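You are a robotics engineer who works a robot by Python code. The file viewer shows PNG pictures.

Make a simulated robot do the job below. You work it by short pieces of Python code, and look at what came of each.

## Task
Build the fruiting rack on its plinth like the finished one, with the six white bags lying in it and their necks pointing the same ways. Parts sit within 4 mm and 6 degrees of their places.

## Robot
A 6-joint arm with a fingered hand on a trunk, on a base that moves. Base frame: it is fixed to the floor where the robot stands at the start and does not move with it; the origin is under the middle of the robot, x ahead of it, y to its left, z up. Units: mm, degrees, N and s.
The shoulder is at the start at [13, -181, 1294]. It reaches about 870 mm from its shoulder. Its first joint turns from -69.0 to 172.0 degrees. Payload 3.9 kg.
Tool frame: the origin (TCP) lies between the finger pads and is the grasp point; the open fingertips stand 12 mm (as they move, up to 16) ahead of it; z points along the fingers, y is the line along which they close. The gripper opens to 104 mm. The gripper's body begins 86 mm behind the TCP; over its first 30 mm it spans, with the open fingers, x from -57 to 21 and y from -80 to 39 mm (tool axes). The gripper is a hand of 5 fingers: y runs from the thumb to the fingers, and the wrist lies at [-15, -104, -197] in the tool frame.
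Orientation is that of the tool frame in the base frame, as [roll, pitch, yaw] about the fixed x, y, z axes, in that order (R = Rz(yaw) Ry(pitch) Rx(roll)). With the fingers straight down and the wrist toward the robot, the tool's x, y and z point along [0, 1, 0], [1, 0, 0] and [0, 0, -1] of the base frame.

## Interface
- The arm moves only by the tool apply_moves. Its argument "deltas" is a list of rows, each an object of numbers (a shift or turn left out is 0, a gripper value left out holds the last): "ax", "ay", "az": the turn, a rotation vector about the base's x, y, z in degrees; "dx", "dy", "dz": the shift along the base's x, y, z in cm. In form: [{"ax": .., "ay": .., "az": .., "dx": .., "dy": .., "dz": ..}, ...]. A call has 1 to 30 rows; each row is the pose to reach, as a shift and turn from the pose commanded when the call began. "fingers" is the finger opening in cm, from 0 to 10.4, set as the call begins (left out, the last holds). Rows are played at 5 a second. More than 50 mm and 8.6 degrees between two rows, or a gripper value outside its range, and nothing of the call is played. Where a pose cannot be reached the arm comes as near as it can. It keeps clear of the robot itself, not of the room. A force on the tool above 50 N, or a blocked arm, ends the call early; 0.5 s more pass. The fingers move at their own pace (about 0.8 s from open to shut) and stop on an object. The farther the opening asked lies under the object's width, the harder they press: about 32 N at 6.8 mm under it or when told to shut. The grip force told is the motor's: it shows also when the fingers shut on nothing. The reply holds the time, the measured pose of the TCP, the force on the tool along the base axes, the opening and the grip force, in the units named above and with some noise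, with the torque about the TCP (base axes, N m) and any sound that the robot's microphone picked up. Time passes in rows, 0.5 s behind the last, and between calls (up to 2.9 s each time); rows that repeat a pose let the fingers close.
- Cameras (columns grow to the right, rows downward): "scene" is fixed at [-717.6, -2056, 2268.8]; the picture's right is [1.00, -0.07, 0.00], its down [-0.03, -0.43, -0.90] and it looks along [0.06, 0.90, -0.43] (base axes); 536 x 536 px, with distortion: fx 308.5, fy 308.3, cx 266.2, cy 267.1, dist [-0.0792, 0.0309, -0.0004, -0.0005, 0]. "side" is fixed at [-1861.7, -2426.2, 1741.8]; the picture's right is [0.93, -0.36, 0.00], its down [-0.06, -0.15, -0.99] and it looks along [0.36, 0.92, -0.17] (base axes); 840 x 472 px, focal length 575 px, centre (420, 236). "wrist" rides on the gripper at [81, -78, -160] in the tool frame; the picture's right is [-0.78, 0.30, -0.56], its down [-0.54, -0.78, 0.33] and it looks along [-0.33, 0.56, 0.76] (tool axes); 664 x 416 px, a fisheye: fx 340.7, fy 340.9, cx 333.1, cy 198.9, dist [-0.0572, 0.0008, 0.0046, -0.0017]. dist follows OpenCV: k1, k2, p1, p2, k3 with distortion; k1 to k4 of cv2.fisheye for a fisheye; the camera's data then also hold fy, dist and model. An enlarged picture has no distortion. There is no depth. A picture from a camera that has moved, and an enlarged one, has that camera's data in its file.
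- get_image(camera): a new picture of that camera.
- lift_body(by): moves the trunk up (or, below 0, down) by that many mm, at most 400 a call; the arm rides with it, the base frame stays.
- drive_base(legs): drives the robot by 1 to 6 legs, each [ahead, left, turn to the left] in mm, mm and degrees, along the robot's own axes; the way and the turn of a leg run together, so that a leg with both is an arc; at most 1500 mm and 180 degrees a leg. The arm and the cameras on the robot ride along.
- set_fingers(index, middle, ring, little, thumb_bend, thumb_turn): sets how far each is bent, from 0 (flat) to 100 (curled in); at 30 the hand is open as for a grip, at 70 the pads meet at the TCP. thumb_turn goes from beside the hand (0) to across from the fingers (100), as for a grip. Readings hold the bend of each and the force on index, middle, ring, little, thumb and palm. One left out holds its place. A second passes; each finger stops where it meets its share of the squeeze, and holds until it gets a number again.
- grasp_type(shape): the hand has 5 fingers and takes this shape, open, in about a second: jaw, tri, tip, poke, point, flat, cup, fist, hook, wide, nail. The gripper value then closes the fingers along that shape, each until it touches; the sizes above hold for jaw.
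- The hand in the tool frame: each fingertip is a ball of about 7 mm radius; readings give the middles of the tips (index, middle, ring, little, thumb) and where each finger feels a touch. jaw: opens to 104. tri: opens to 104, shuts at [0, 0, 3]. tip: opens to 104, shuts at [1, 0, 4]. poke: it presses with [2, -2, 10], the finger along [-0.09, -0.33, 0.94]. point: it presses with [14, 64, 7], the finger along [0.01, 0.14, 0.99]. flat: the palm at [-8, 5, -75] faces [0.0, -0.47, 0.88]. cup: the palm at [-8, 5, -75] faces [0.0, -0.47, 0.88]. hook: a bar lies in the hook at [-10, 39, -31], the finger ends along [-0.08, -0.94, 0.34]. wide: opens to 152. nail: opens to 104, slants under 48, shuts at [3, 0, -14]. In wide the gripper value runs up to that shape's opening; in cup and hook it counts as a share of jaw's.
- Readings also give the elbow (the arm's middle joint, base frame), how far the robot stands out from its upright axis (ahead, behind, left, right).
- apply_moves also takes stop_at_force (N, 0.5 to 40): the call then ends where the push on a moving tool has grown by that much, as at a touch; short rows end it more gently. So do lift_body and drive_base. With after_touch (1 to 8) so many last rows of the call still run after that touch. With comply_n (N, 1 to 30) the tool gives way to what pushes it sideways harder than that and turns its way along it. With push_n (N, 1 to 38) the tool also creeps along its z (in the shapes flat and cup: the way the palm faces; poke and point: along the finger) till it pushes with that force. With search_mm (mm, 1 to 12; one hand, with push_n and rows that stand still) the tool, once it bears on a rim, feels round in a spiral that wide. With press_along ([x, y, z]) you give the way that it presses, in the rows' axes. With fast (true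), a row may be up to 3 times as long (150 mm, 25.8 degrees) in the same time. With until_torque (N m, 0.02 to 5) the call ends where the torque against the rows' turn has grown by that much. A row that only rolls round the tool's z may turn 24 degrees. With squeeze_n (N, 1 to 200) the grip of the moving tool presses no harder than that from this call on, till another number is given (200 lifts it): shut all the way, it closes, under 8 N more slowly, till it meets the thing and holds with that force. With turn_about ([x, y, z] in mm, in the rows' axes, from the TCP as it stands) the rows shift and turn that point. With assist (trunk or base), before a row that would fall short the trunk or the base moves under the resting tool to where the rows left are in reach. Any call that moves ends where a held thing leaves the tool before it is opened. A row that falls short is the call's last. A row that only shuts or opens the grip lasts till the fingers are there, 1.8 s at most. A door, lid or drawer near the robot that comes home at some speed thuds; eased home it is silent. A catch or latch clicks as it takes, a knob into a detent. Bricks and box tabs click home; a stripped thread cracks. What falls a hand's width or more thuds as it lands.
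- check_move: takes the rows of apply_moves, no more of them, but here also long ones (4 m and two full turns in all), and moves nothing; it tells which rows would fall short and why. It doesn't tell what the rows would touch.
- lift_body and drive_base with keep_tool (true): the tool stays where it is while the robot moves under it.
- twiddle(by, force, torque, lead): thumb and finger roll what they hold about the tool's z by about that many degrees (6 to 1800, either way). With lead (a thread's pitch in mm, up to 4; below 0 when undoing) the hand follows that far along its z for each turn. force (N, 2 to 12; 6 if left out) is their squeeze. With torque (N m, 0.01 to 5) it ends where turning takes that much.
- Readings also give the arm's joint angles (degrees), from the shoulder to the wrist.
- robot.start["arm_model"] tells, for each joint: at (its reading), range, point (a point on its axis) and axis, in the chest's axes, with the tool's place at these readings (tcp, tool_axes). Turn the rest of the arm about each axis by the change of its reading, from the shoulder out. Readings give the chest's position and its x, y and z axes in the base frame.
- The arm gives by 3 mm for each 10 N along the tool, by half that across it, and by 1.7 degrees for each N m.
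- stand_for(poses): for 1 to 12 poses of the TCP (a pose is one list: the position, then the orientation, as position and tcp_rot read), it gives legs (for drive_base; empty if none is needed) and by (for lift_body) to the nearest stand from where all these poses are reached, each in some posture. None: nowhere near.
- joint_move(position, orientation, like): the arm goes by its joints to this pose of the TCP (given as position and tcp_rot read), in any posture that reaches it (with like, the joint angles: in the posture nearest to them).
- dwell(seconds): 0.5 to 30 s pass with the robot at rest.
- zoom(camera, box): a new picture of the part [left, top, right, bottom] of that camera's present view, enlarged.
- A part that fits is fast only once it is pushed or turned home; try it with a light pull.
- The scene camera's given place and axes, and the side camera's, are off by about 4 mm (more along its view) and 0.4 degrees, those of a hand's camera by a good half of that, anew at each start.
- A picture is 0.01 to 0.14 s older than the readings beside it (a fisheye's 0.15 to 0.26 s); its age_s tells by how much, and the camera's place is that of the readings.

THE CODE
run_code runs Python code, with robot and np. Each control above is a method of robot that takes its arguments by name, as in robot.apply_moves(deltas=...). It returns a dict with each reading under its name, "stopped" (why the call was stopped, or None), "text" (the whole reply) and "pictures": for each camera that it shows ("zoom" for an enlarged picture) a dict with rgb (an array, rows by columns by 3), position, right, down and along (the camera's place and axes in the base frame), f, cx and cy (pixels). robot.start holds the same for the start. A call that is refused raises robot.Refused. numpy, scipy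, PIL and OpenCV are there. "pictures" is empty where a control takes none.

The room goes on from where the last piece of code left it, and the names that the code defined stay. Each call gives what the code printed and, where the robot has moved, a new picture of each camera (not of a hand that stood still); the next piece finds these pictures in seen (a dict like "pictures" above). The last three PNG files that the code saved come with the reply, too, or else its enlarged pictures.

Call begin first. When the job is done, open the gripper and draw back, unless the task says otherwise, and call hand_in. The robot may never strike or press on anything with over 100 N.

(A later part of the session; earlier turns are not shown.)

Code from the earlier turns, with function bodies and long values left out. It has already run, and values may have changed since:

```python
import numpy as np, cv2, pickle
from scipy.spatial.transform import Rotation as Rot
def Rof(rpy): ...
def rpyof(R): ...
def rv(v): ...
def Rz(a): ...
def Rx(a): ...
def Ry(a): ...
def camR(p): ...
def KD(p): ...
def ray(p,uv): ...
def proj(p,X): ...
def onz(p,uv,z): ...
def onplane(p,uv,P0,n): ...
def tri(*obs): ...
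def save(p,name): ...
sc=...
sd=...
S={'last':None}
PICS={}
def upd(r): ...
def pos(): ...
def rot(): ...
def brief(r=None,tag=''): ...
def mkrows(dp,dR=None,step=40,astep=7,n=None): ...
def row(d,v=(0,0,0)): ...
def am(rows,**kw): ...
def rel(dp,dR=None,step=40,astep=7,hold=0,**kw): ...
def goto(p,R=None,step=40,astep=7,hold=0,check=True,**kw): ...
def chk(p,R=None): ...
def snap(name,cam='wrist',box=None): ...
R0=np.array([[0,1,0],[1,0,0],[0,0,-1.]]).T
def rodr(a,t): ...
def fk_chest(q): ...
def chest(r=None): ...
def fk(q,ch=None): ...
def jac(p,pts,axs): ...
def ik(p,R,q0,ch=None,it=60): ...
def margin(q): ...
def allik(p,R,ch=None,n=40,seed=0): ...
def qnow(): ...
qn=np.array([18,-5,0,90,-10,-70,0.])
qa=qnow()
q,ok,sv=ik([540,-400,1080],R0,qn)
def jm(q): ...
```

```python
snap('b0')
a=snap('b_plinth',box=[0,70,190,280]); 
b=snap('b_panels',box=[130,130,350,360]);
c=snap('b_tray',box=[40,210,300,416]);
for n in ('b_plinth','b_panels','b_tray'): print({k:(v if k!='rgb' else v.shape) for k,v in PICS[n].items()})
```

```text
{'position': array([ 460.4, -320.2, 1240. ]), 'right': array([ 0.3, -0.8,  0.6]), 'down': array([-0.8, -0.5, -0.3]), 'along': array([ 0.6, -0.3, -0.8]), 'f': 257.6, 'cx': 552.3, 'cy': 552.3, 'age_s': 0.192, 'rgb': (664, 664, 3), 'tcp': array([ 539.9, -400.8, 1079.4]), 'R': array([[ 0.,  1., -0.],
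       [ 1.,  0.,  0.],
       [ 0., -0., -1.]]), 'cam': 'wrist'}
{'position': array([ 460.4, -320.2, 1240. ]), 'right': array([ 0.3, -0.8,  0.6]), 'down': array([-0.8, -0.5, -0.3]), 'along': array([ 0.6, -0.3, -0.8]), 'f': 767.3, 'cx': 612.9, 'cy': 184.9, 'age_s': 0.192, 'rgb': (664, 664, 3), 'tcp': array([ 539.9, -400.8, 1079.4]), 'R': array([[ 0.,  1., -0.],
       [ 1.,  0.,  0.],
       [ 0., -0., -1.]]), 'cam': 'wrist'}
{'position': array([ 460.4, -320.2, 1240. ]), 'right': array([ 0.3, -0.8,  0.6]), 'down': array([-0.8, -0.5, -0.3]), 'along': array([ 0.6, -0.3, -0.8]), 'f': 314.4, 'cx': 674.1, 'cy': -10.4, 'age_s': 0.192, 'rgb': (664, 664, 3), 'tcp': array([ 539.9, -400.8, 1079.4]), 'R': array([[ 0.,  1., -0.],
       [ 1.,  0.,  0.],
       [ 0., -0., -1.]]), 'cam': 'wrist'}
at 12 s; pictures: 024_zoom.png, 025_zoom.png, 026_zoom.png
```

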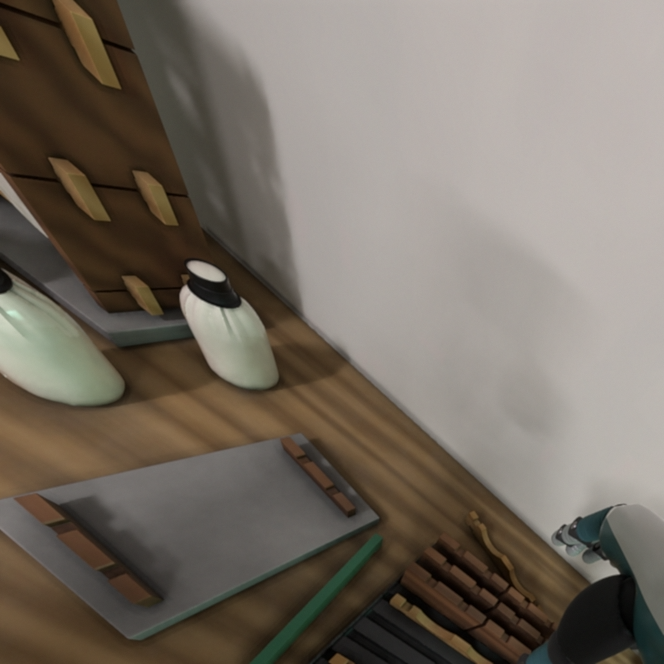

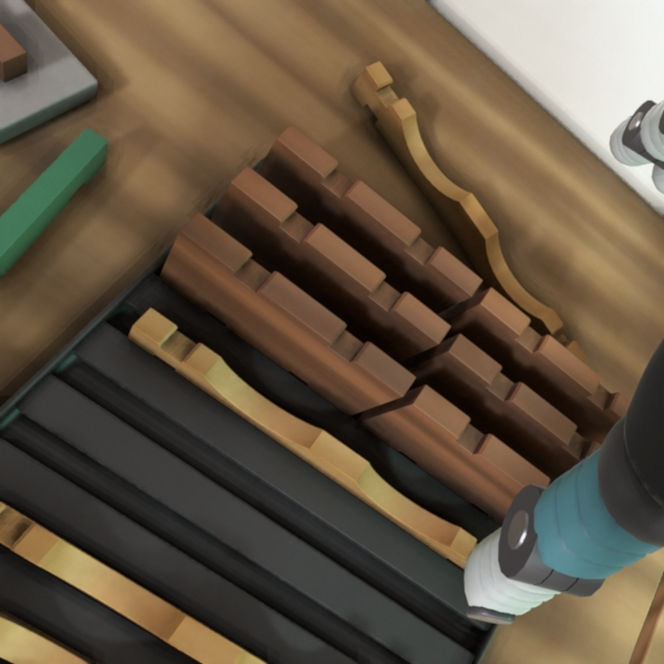

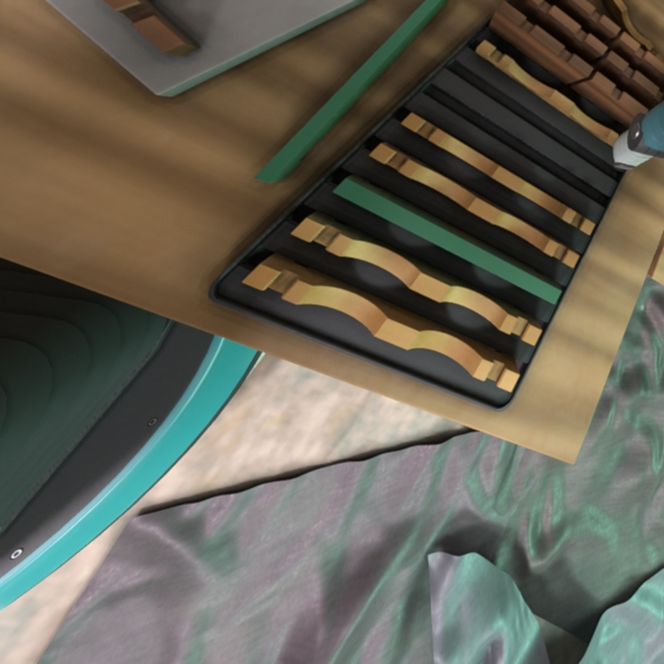

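```python
lk = r'''
_p=robot.start['pictures']['wrist']; _R=Rof(robot.start['tcp_rot'])
CAMT=_R.T@(np.array(_p['position'])-np.array(robot.start['position'])); CAMR=_R.T@camR(_p)
WR={k:_p[k] for k in('f','cx','cy','fy','dist','model')}
def virt(p,R):
    M=R@CAMR; return dict(WR,position=np.array(p)+R@CAMT,right=M[:,0],down=M[:,1],along=M[:,2])
def pathok(p,R,q0=None,p0=None,Rs=None,ch=None,n=None):
    p0=pos() if p0 is None else np.array(p0,float); Rs=rot() if Rs is None else Rs; q=qnow() if q0 is None else q0
    v=Rot.from_matrix(R@Rs.T).as_rotvec(degrees=True); dp=np.array(p)-p0
    n=n or max(1,int(np.linalg.norm(dp)/40)+1,int(np.linalg.norm(v)/8)+1); m=1e9; s=1e9
    for i in range(1,n+1):
        q,ok,sv=ik(p0+dp*i/n,rv(v*i/n)@Rs,q,ch,it=25)
        if not ok: return False,q,-1,0
        m=min(m,margin(q)); s=min(s,sv)
    return True,q,m,s
def lookposes(T,d,dist,pix=(250,150),ch=None,zmin=950,q0=None):
    d=np.array(d,float); d/=np.linalg.norm(d)
    v=ray(virt([0,0,0],np.eye(3)),pix)
    Ra=Rot.align_vectors([d],[v])[0].as_matrix(); out=[]
    for a in range(0,360,10):
        R=rv(d*a)@Ra; p=np.array(T)-d*dist-R@CAMT
        if p[2]<zmin: continue
        q,ok,sv=ik(p,R,qnow() if q0 is None else q0,ch,it=30)
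        if ok and q[5]<-10: out.append((min(margin(q),30)+40*min(sv,0.3),p,R,q,sv))
    out.sort(key=lambda o:-o[0]); return out
def look(T,d,dist,pix=(250,150),zmin=950,go=True):
    for sc_,p,R,q,sv in lookposes(T,d,dist,pix,zmin=zmin):
        ok,q2,m,s=pathok(p,R)
        if ok and m>2 and s>0.08:
            print('look',p,rpyof(R),q2,round(m),round(s,2))
            if go: r=goto(p,R,hold=2); brief(r)
            return p,R
    print('no look pose'); return None
def zoomat(name,pts,pad=8):
    v=virt(pos(),rot()); uv=proj(v,np.array(pts,float).reshape(-1,3))
    lo=uv.min(0)-pad; hi=uv.max(0)+pad
    return snap(name,box=[max(0,lo[0]),max(0,lo[1]),min(664,hi[0]),min(416,hi[1])])
def zc(name,P,half=60):
    v=virt(pos(),rot()); uv=proj(v,np.array(P,float))
    return snap(name,box=[max(0,uv[0]-half),max(0,uv[1]-half),min(664,uv[0]+half),min(416,uv[1]+half)])
'''
open('/workdir/look.py','w').write(lk); exec(lk)
print(CAMT,CAMR.T.round(3).tolist())
p=PICS['b_plinth']
print('plinth',onz(p,[(135,638),(380,518),(302,433),(0,500)],775))
print('sills',onz(p,[(25,497),(150,598),(285,440),(352,510)],795))
p=PICS['b_tray']
print('tray',onz(p,[(213,295),(507,407),(575,462),(262,178),(440,0)],765))
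p=PICS['b_panels']
print('panels',onz(p,[(195,222),(410,385),(290,135),(480,285),(425,395)],850), onz(p,[(370,72),(575,350)],790))
```

```text
[  79.4  -78.8 -160.7] [[-0.776, 0.297, -0.557], [-0.536, -0.776, 0.333], [-0.333, 0.557, 0.761]]
plinth [[ 411.6 -123.5  775. ]
 [ 656.3 -209.8  775. ]
 [ 713.8  -48.7  775. ]
 [ 478.9   35.9  775. ]]
sills [[ 487.9   14.4  795. ]
 [ 447.8 -112.7  795. ]
 [ 678.5  -56.6  795. ]
 [ 636.4 -179.7  795. ]]
tray [[ 301.1 -247.9  765. ]
 [ 258.8 -519.2  765. ]
 [ 226.4 -614.3  765. ]
 [ 375.7 -217.1  765. ]
 [ 583.4 -228.6  765. ]]
panels [[ 588.4 -296.7  850. ]
 [ 567.2 -424.3  850. ]
 [ 652.3 -308.4  850. ]
 [ 633.8 -435.8  850. ]
 [ 566.2 -433.8  850. ]] [[ 751.  -324.1  790. ]
 [ 654.7 -533.7  790. ]]
at 12 s; pictures: none, as the robot has not moved
```

```python
if look([565,-85,785],[0.25,0.1,-1],380,pix=(230,150),zmin=1000):
    snap('c0'); zc('c_plinth',[565,-85,785],150)
```

```text
look [ 594.5  -96.5 1000.3] [-146.9   14.7 -158.1] [  47.7  -19.     0.    72.1   -6.8 -106.4 -102.6] 4 0.32
 t 15.5 pos [ 591.5 -111.2 1005. ] rpy [-149.1   16.1 -163.7] F [ 0.6 -0.6 -1. ] gap 103.5 gf 0.1 
   > out of reach, approached as far as the arm can: row 16 (row 16: the arm would meet the robot's body; short by 16.0 mm and 6.0 degrees)
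at 15 s; pictures: scene, wrist, side, 029_zoom.png
```

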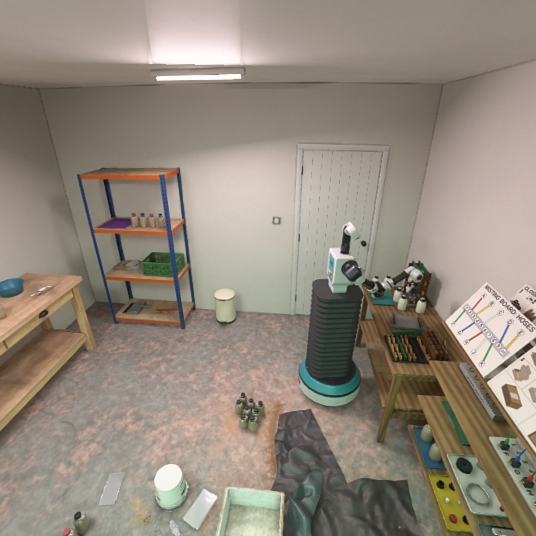

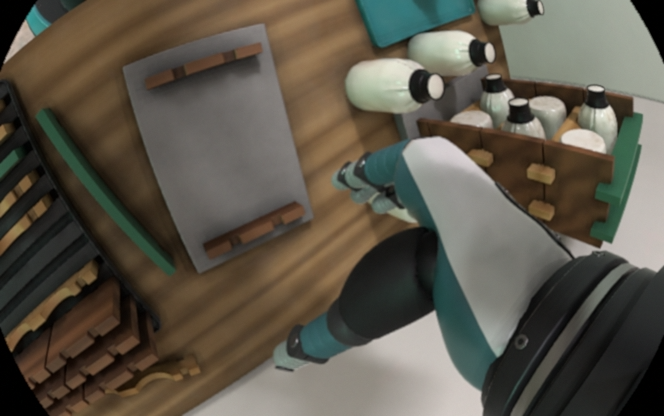

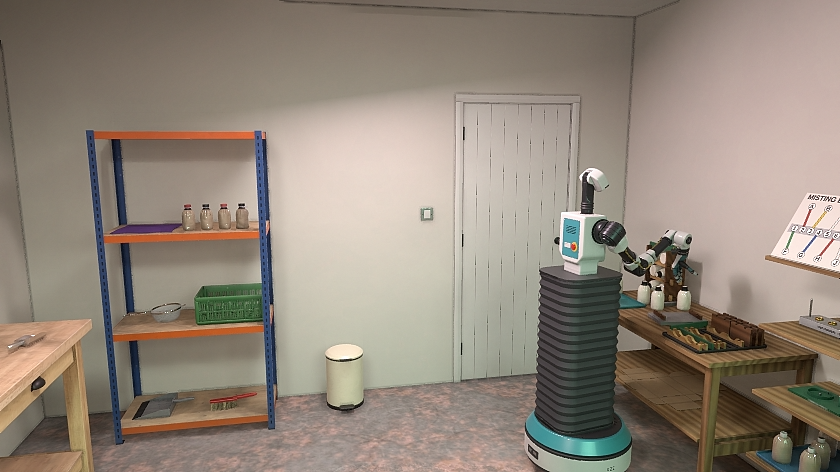

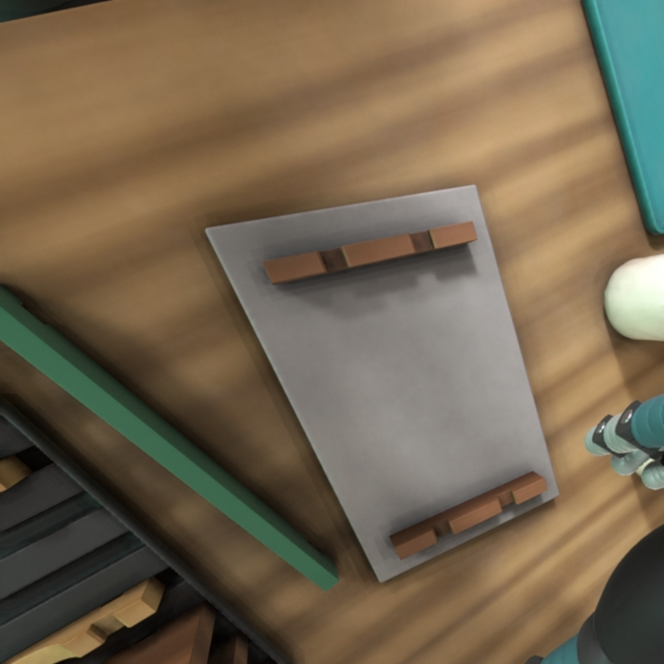

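```python
snap('c_sillA',box=[135,5,275,125]); snap('c_sillB',box=[190,170,320,290]); snap('c_model',box=[410,50,660,260])
print(qnow(), fk(qnow())[2])
```

```text
[  46.6  -17.7    0.    76.    -5.1 -107.5  -98.2] [[  14.6 -107.1 1292.4]
 [  14.7 -176.8 1292.7]
 [ 261.7  -77.  1094.1]
 [ 358.1  -60.9 1121.6]
 [ 542.1 -105.6 1223.7]
 [ 555.   -96.  1171.1]]
at 15 s; pictures: 031_zoom.png, 032_zoom.png, 033_zoom.png
```

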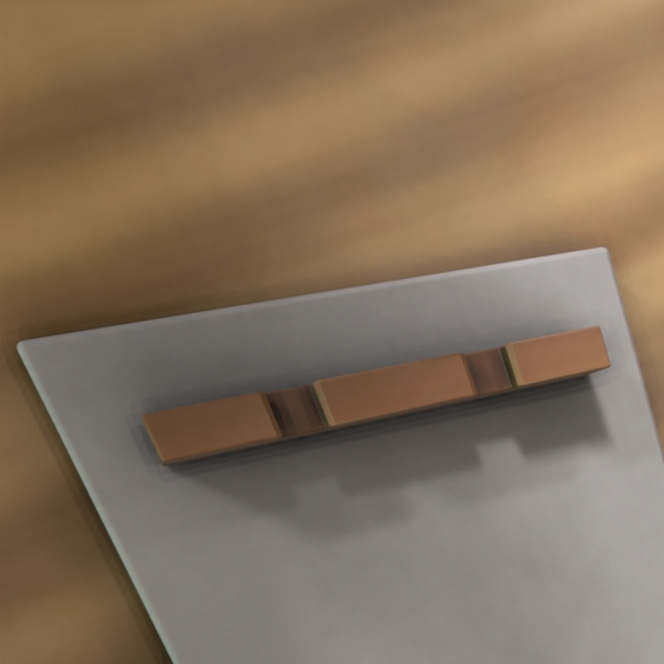

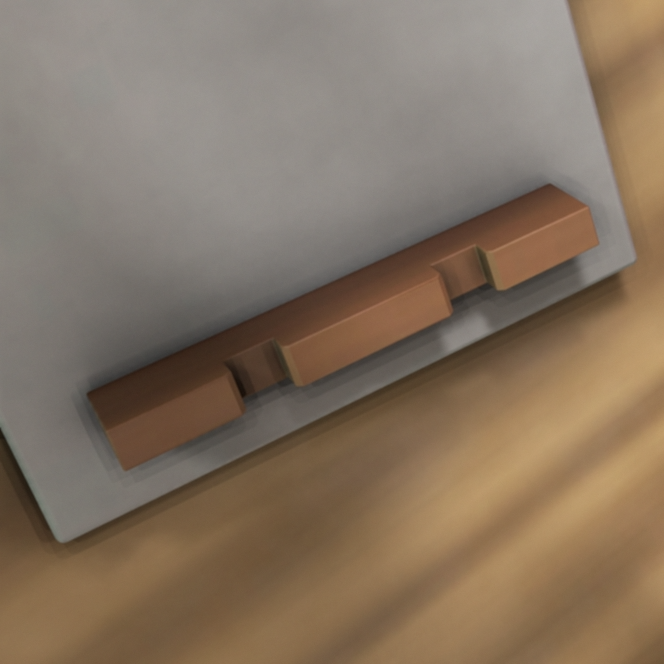

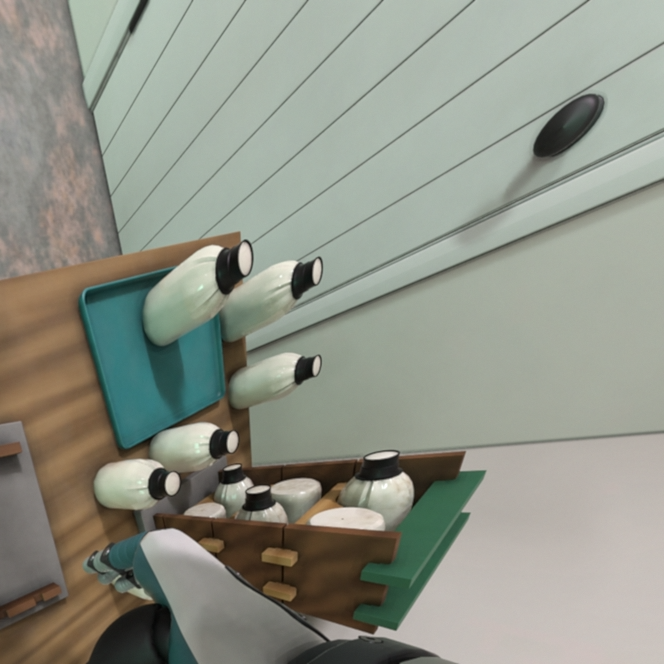

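```python
brief(goto([540,-250,1030],R0,hold=1))
if look([565,-85,785],[0.2,0.7,-0.8],400,pix=(230,150),zmin=940):
    snap('d0'); zc('d_sillA',[467,-50,790],70); zc('d_sillB',[657,-118,790],70)
for i in range(4): brief(upd(robot.dwell(seconds=0.5)))
print(S['last']['text'])
```

```text
t 19.3 pos [ 541.2 -249.2 1030.4] rpy [-179.6   -0.5   89.9] F [-0.2  0.3 -0.5] gap 103.5 gf 0.1 
look [ 445.1 -209.2  946.4] [-106.   -12.5   -2.4] [  8.4  33.6   0.  109.7  69.7 -91.5 107.5] 4 0.34
 t 23.2 pos [ 443.7 -209.2  945.3] rpy [-106.1  -12.5   -2.1] F [ 0.1 -0.5  0.6] gap 103.5 gf 0.1 
 t 23.7 pos [ 443.6 -209.2  945.3] rpy [-106.   -12.5   -2.3] F [-0.6  0.6  0.9] gap 103.5 gf 0.0 
 t 24.2 pos [ 443.5 -209.1  945.3] rpy [-106.   -12.5   -2.3] F [-0.2  0.4 -0.3] gap 103.5 gf 0.1 
 t 24.7 pos [ 443.5 -209.1  945.3] rpy [-106.   -12.5   -2.3] F [ 0.1 -0.1 -0.2] gap 103.5 gf 0.1 
 t 25.2 pos [ 443.5 -209.1  945.3] rpy [-106.   -12.5   -2.3] F [ 0.2 -0.7  0.7] gap 103.5 gf 0.1 
clock: 25.2
position: [443.5, -209.1, 945.3]
tcp_rot: [-106.0, -12.5, -2.3]
force: [0.2, -0.7, 0.7]
mean force: [-0.09, 0.08, -0.06]
torque: [-0.03, 0.01, -0.01]
finger_gap: 103.5
finger_force: 0.1
shape: jaw
bend: [30.0, 30.0, 30.0, 30.0, 30.0, 97.0]
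finger forces: [0.1, 0.0, 0.0, 0.0, 0.0, 0.1]
fingertips: [[6.4, 58.5, 2.8], [-10.4, 58.7, 3.7], [-28.0, 58.2, 0.4], [-42.8, 56.9, -18.6], [0.1, -59.0, 2.1]]
joint angles: [8.9, 32.2, 0.0, 110.1, 68.4, -92.8, 107.8]
elbow: [82.4, -357.0, 1020.4]
trunk travel left (down, up): [-396.0, 61.0]
robot x, y, heading: [-1.0, 0.1, 0.2]
stands out: [471.0, 284.0, 284.0, 431.0]
chest position: [-26.7, -3.7, 1291.8]
chest axes: [[0.9999, 0.0, -0.0116], [0.0, 1.0, 0.0031], [0.0116, -0.0031, 0.9999]]
at 25 s; pictures: scene, wrist, side, 037_zoom.png, 038_zoom.png
```

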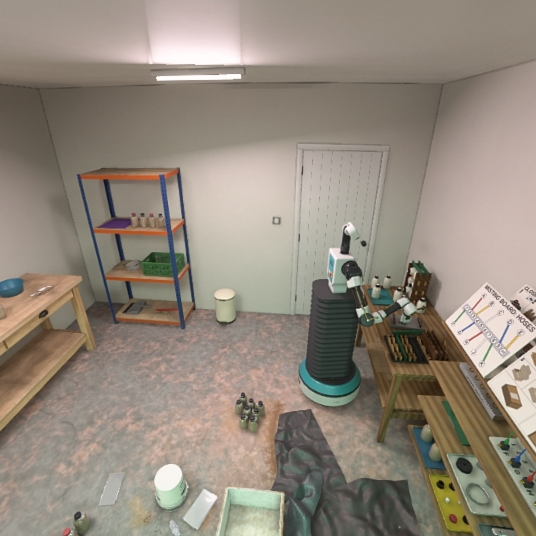

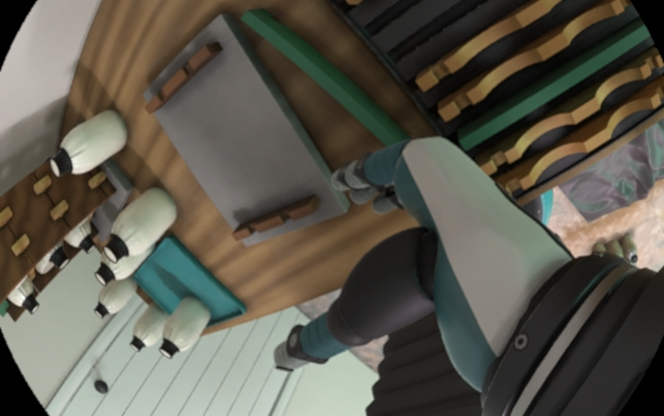

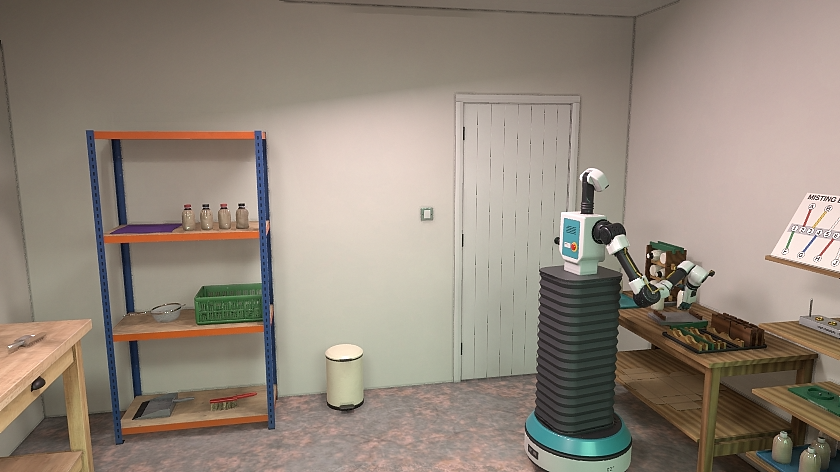

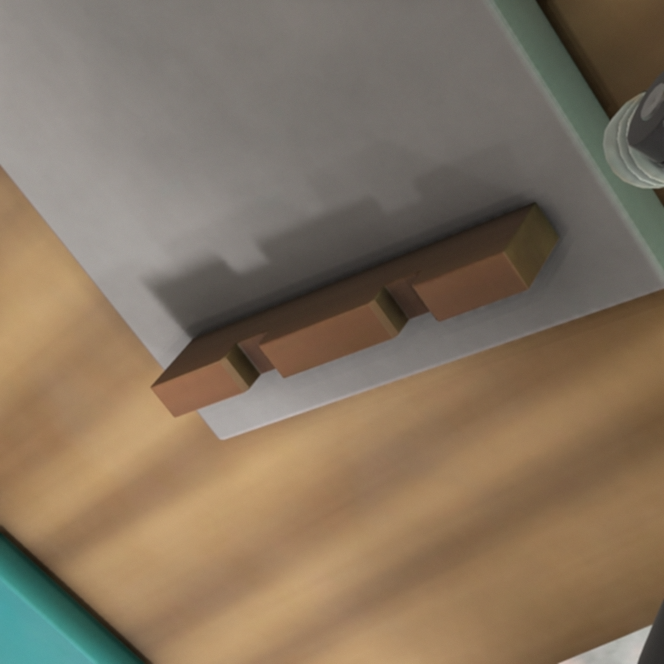

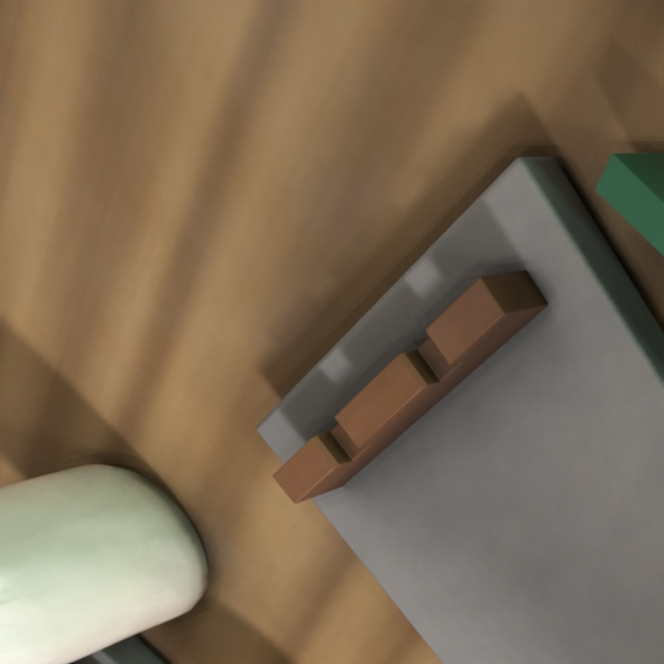

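```python
P=PICS
OBS={ # name: list of (pic,uv)
'A--':[('c_sillA',(143,415)),('d_sillA',(528,287))],
'A-+':[('c_sillA',(164,463)),('d_sillA',(505,251))],
'A+-':[('c_sillA',(598,326)),('d_sillA',(176,417))],
'A++':[('c_sillA',(610,366)),('d_sillA',(151,386))],
'B--':[('c_sillB',(105,428)),('d_sillB',(506,313))],
'B-+':[('c_sillB',(126,470)),('d_sillB',(482,279))],
'B+-':[('c_sillB',(587,207)),('d_sillB',(296,503))],
'B++':[('c_sillB',(598,243)),('d_sillB',(273,476))],
'Bb--':[('c_sillB',(87,394)),('d_sillB',(549,303))],
'PA+':[('c_sillA',(606,248)),('d_sillA',(221,439))],
'PB+':[('c_sillB',(636,260)),('d_sillB',(257,431))],
'PB-':[('c_sillB',(61,543)),('d_sillB',(521,156))],
}
X={}
for k,v in OBS.items():
    X[k],e=tri(*[(P[n],uv) for n,uv in v]); print(k,X[k],e)
for a,b in [('A--','A+-'),('A--','A-+'),('B--','B+-'),('B--','B-+'),('A--','B--'),('A++','B++'),('PA+','PB+'),('PB+','PB-')]:
    d=X[b]-X[a]; print(a,b,round(np.linalg.norm(d),1),round(np.degrees(np.arctan2(d[1],d[0])),2))
for n in ('c_sillA','d_sillA'):
    v=virt(P[n]['tcp'],P[n]['R']); print(v['position']-P[n]['position'], np.abs(camR(v)-camR(P[n])).max())
```

```text
A-- [ 444.3 -115.4  809.4] [1.5 1.5]
A-+ [ 454.9 -119.7  809.8] [1.1 1.1]
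A+- [487.4   3.  810.8] [1.5 1.5]
A++ [498.2  -0.5 810.4] [1.6 1.6]
B-- [ 628.7 -182.8  809. ] [1.8 1.8]
B-+ [ 639.2 -186.4  809.7] [1.3 1.3]
B+- [671.7 -63.9 810.5] [1.7 1.7]
B++ [682.2 -67.4 810.6] [1.9 1.9]
Bb-- [ 629.1 -182.9  787. ] [1.6 1.6]
PA+ [472.3  29.1 786.7] [1.6 1.6]
PB+ [709.3 -57.5 787.9] [1.7 1.7]
PB- [ 655.  -212.9  785. ] [1.6 1.6]
A-- A+- 126.0 70.03
A-- A-+ 11.4 -22.22
B-- B+- 126.4 70.12
B-- B-+ 11.1 -19.23
A-- B-- 196.3 -20.06
A++ B++ 195.9 -19.99
PA+ PB+ 252.3 -20.08
PB+ PB- 164.6 -109.26
[ 0.9 -1.   2.1] 0.002106215570279235
[-1.5 -0.1 -0.2] 0.00232565692160025
at 25 s; pictures: none, as the robot has not moved
```

```python
np.set_printoptions(precision=2)
for n in ('a0','a1','b0','c0','c_sillA','c_sillB','d0','d_sillA','d_sillB'):
    p=P[n]; print(n,p['R'].T@(p['position']-p['tcp']),Rot.from_matrix(CAMR.T@p['R'].T@camR(p)).as_rotvec(degrees=True),p['position'],p['tcp'])
p=snap('d1'); print(p['R'].T@(p['position']-p['tcp']),Rot.from_matrix(CAMR.T@p['R'].T@camR(p)).as_rotvec(degrees=True),p['position'],p['tcp'])
r=robot.get_image(camera='wrist'); print(r['text'], r.keys())
```

```text
a0 [  79.12  -78.2  -161.54] [-0.17  0.14 -0.06] [ 398.2 -517.9 1152.3] [ 476.4 -597.3  990.9]
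a1 [  81.82  -78.7  -159.74] [-0.14  0.06  0.05] [ 442.7 -368.1 1210.4] [ 521.4 -450.2 1050.8]
b0 [  81.16  -79.78 -160.18] [-0.11  0.08  0.03] [ 460.4 -320.2 1240. ] [ 539.9 -400.8 1079.4]
c0 [  80.58  -76.8  -159.69] [-0.16 -0.02  0.06] [ 465.7 -131.2 1152.2] [ 591.5 -111.2 1005. ]
c_sillA [  80.58  -76.8  -159.69] [-0.16 -0.02  0.06] [ 465.7 -131.2 1152.2] [ 591.5 -111.2 1005. ]
c_sillB [  80.58  -76.8  -159.69] [-0.16 -0.02  0.06] [ 465.7 -131.2 1152.2] [ 591.5 -111.2 1005. ]
d0 [  80.91  -78.72 -160.47] [-0.14 -0.03  0.07] [ 491.8 -343.4 1080.1] [ 443.7 -209.2  945.3]
d_sillA [  80.91  -78.72 -160.47] [-0.14 -0.03  0.07] [ 491.8 -343.4 1080.1] [ 443.7 -209.2  945.3]
d_sillB [  80.91  -78.72 -160.47] [-0.14 -0.03  0.07] [ 491.8 -343.4 1080.1] [ 443.7 -209.2  945.3]
[  81.48  -79.03 -160.15] [-0.11  0.16 -0.1 ] [ 491.7 -343.3 1080.2] [ 443.5 -209.1  945.3]
taken dict_keys(['stopped', 'text', 'taken', 'pictures'])
at 25 s; pictures: none, as the robot has not moved
```

```python
col = r'''
CAMT=np.array([81,-78.3,-160.]); 
CAMR=CAMR@rv([-0.13,0.05,0.02]) if not globals().get('_camfix') else CAMR
_camfix=True
# obstacles: name -> (centre, yaw, half sizes)
OB={'table':([600,-60,385],-10,[300,640,385]),
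    'wall':([1080,-140,1200],-10,[190,2000,1200]),
    'shelf':([560,-1250,480],-10,[280,500,480]),
    'sign':([560,-1250,1500],-10,[280,500,270]),
    'model':([795,250,930],-15,[85,135,175]),
    'panels':([610,-432,820],-9,[50,135,58]),
    'tray':([430,-405,790],-9,[170,140,30]),
    'rack':([563,-91,790],-20,[126,82,22])}
for i,(x,y) in enumerate([(772,65),(631,123),(650,257),(500,400),(520,540),(650,530)]): OB['bag%d'%i]=([x,y,830],0,[34,34,70])
HANDS=[([0,-55,0],14),([0,55,0],14),([-30,55,-5],18),([-5,55,-45],22),([-35,50,-55],22),([0,-50,-50],22),([-15,5,-95],45),([-15,-35,-120],45),([-15,-70,-160],48),([-15,-104,-197],55),([81,-78,-160],30),([45,-85,-175],30)]
def spheres(q,ch=None):
    p,R,pts,ax=fk(q,ch); C=[p+R@np.array(c) for c,r in HANDS]; Rr=[r for c,r in HANDS]
    for a,b,r,n in ((1,2,55,5),(2,3,60,2),(3,4,45,5),(4,5,55,2)):
        for s in np.linspace(0,1,n): C.append(pts[a]+(pts[b]-pts[a])*s); Rr.append(r)
    return np.array(C),np.array(Rr,float)
def clearance(q,ch=None,skip=(),first=0):
    C,Rr=spheres(q,ch); C=C[first:]; Rr=Rr[first:]; best=(1e9,None,None)
    for n,(c,yaw,h) in OB.items():
        if n in skip: continue
        L=np.abs((C-c)@Rz(yaw))-h; d=np.linalg.norm(np.maximum(L,0),axis=1)+np.minimum(L.max(1),0)-Rr
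        i=d.argmin()
        if d[i]<best[0]: best=(round(float(d[i]),0),n,int(i)+first)
    return best
def pathok(p,R,q0=None,p0=None,Rs=None,ch=None,n=None,skip=(),first=0):
    p0=pos() if p0 is None else np.array(p0,float); Rs=rot() if Rs is None else Rs; q=qnow() if q0 is None else q0
    v=Rot.from_matrix(R@Rs.T).as_rotvec(degrees=True); dp=np.array(p)-p0
    n=n or max(1,int(np.linalg.norm(dp)/40)+1,int(np.linalg.norm(v)/8)+1); m=1e9; s=1e9; cl=(1e9,None,None)
    for i in range(1,n+1):
        q,ok,sv=ik(p0+dp*i/n,rv(v*i/n)@Rs,q,ch,it=25)
        if not ok: return False,q,-1,0,cl
        m=min(m,margin(q)); s=min(s,sv); c=clearance(q,ch,skip,first)
        if c[0]<cl[0]: cl=c
    return True,q,m,s,cl
def look(T,d,dist,pix=(250,150),zmin=850,go=True,minclear=45,prefer=None):
    L=lookposes(T,d,dist,pix,zmin=zmin)
    if prefer is not None: L.sort(key=lambda o:-(o[0]-0.5*np.linalg.norm(Rot.from_matrix(o[2]@prefer.T).as_rotvec(degrees=True))))
    for sc_,p,R,q,sv in L:
        if clearance(q)[0]<minclear: continue
        ok,q2,m,s,cl=pathok(p,R)
        if ok and m>1.5 and s>0.08 and cl[0]>=min(minclear,clearance(qnow())[0]-3):
            t=chk(p,R)
            if 'every row is in reach' not in t: continue
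            print('look',p,rpyof(R),q2,round(m),round(s,2),cl)
            if go: r=goto(p,R,hold=2); brief(r)
            return p,R
    print('no look pose'); return None
def safego(p,R,minclear=25,skip=(),first=0,hold=1,**kw):
    ok,q2,m,s,cl=pathok(p,R,skip=skip,first=first)
    print('path',ok,q2,round(m),round(s,2),cl)
    assert ok and cl[0]>=minclear,'path not ok'
    t=chk(p,R); assert 'every row is in reach' in t,t
    r=goto(p,R,hold=hold,**kw); brief(r); return r
'''
open('/workdir/col.py','w').write(col); exec(col)
print(clearance(qnow()))
safego([500,-300,1020],R0)
if look([400,-400,800],[0.0,0.0,-1],400,pix=(230,150),prefer=R0):
    snap('e0'); zc('e_1',[320,-390,800],110); zc('e_2',[450,-410,800],110)
```

```text
(62.0, 'tray', 2)
path True [ 22.83  19.11   0.   115.17  18.77 -99.     8.17] 6 0.3 (60.0, 'tray', 2)
 t 28.8 pos [ 501.6 -300.8 1021. ] rpy [179.9   0.4  90.1] F [0.1 0.7 0.9] gap 103.5 gf 0.1 
look [ 354.41 -468.64 1022.51] [-146.95   -0.48   71.62] [  7.81  70.01   0.   107.28  71.11 -99.11  34.68] 10 0.1 (130.0, 'panels', 2)
 t 31.3 pos [ 352.5 -467.5 1027. ] rpy [-147.1   -0.6   71.8] F [0.7 0.3 0.3] gap 103.5 gf 0.0
at 31 s; pictures: scene, wrist, side, 051_zoom.png, 052_zoom.png
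```

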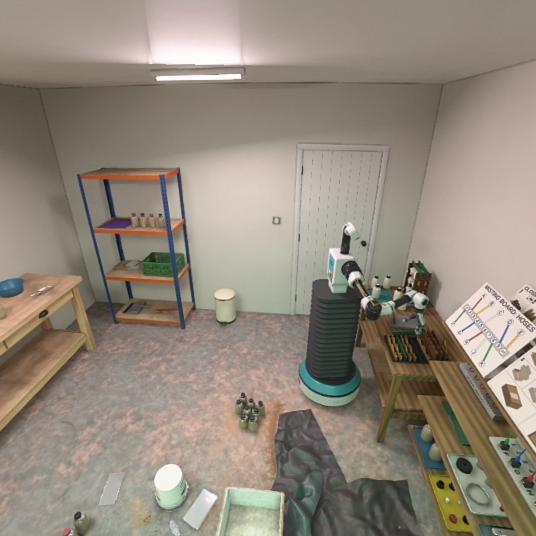

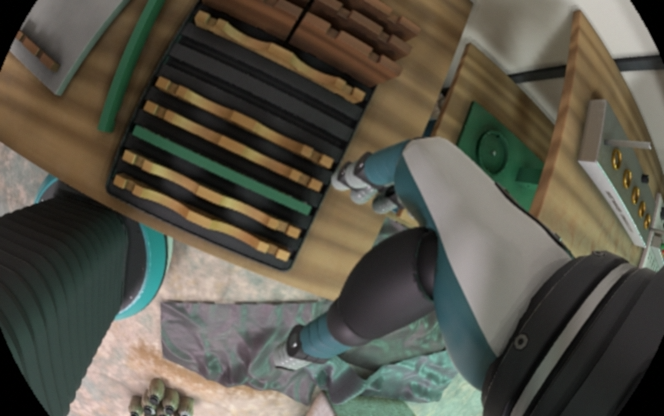

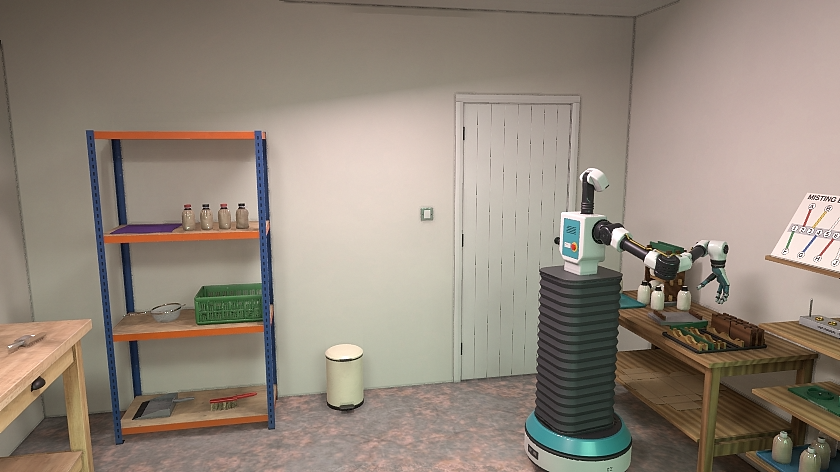

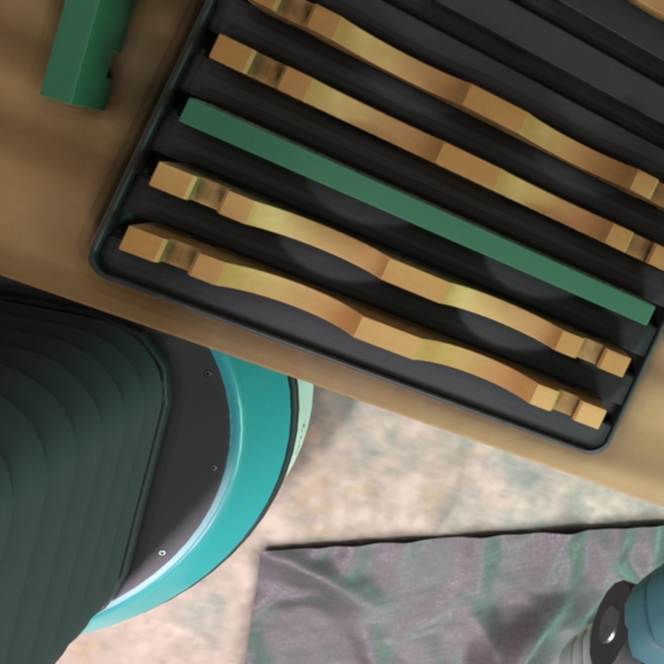

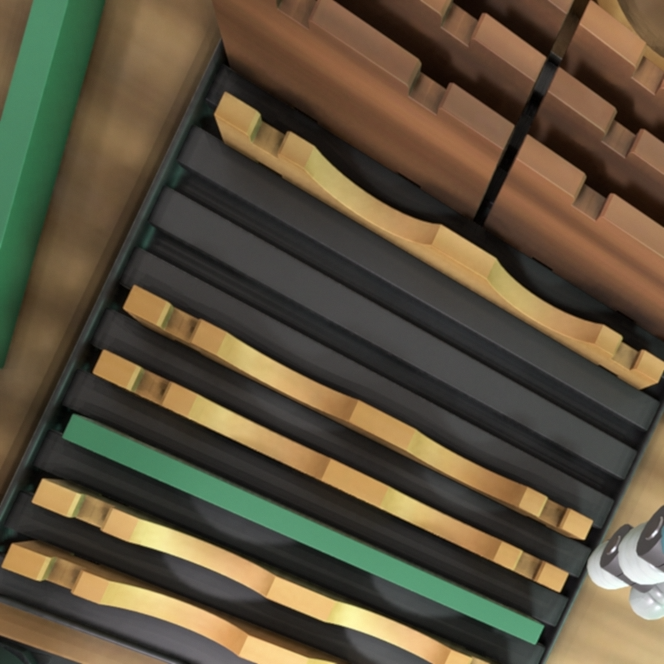

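```python
if look([630,-430,830],[0.0,0.0,-1],370,pix=(230,150),prefer=R0):
    snap('f0'); zc('f_1',[615,-370,870],75); zc('f_2',[600,-500,870],75); zc('f_3',[710,-430,800],115)
```

```text
no look pose
at 31 s; pictures: none, as the robot has not moved
```

```python
done=None
for d in ([0.15,0,-1],[0.3,0,-1],[0.3,-0.2,-1]):
    done=look([630,-430,830],d,370,pix=(230,150),prefer=R0)
    if done: print(d); break
if done:
    snap('f0'); zc('f_1',[615,-370,870],75); zc('f_2',[600,-500,870],75); zc('f_3',[710,-430,800],115)
```

```text
look [ 558.36 -499.95 1013.92] [-155.13   -2.92   73.53] [ 65.12  28.65   0.    37.06  16.6  -92.26  -5.84] 2 0.12 (98.0, 'panels', 2)
 t 34.2 pos [ 559.7 -501.8 1011.8] rpy [-154.9   -3.    73.2] F [-0.3  0.4  0. ] gap 103.5 gf 0.0 
[0.15, 0, -1]
at 34 s; pictures: scene, wrist, side, 057_zoom.png, 058_zoom.png, 059_zoom.png
```

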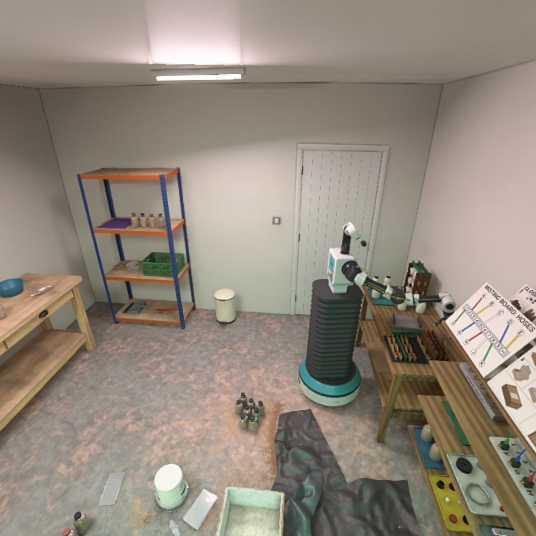

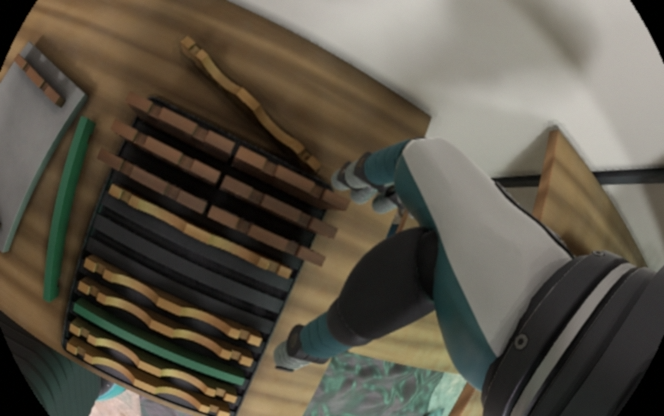

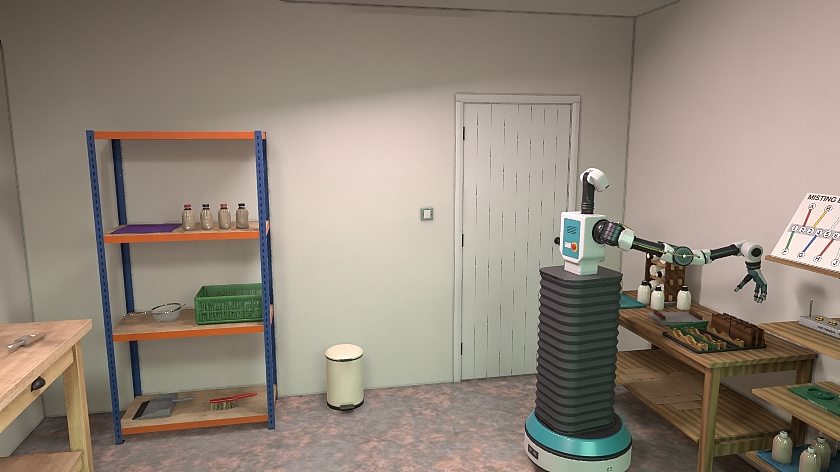

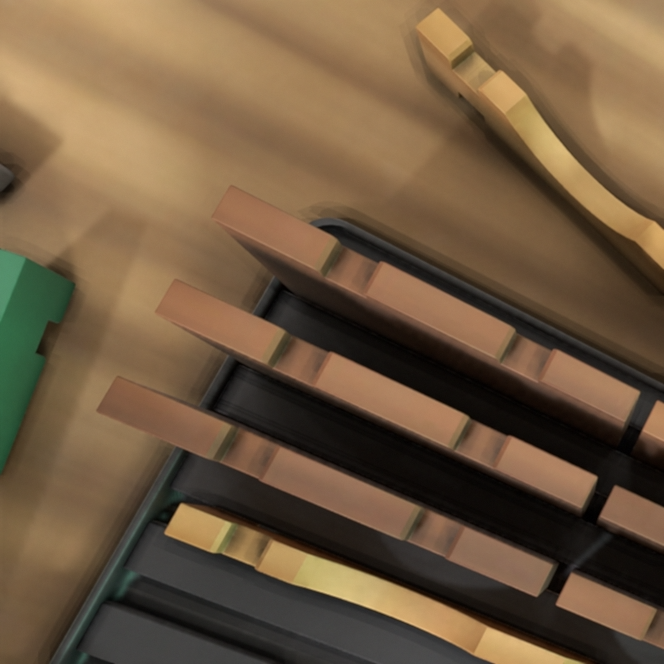

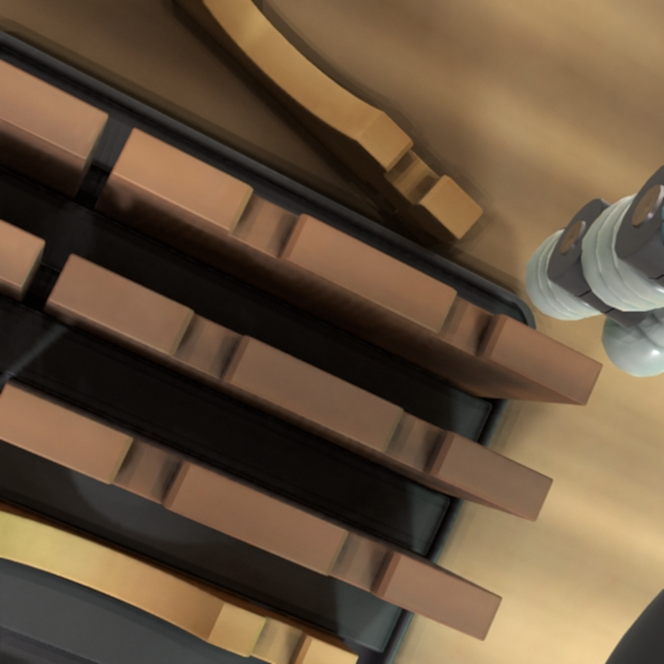

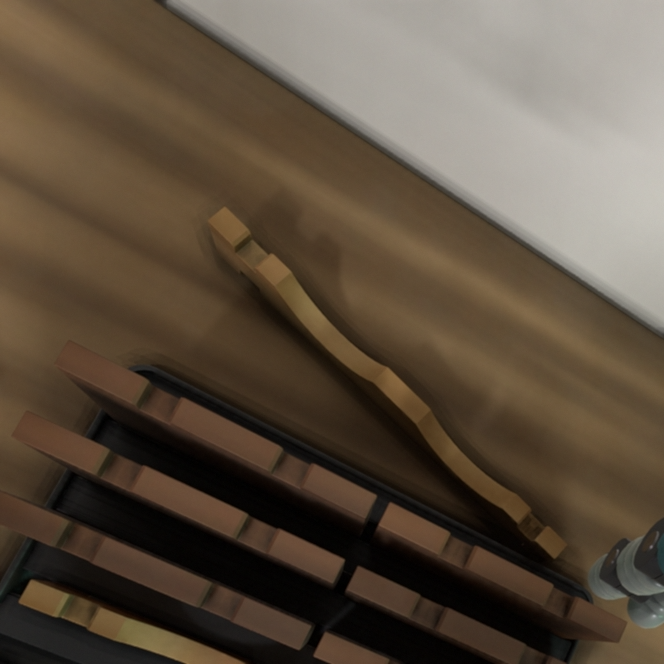

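```python
safego([500,-400,1000],R0)
done=None
for d in ([0.8,-0.2,-0.8],[0.7,-0.3,-0.8],[0.6,-0.3,-0.9]):
    done=look([540,-400,820],d,330,pix=(230,150),prefer=R0,minclear=35)
    if done: print(d); break
if done:
    snap('g0'); zc('g_1',[570,-360,830],90); zc('g_2',[550,-480,830],70); zc('g_3',[420,-400,810],130)
```

```text
path True [ 16.32  41.35   0.   108.04  38.4  -82.45  11.94] 18 0.25 (98.0, 'panels', 2)
 t 36.8 pos [ 499.9 -396.9  996.7] rpy [179.9   0.   89.9] F [ 0.2 -0.3  0.2] gap 103.5 gf 0.1 
look [ 423.56 -454.6   936.24] [170.09  17.3   94.28] [-24.47  64.5    0.   115.11  16.32 -41.06  33.84] 29 0.09 (87.0, 'panels', 1)
 t 38.5 pos [ 423.2 -457.1  936.6] rpy [170.1  17.5  94.3] F [ 0.9  0.3 -0.4] gap 103.5 gf 0.1 
[0.8, -0.2, -0.8]
at 39 s; pictures: scene, wrist, side, 066_zoom.png, 067_zoom.png, 068_zoom.png
```

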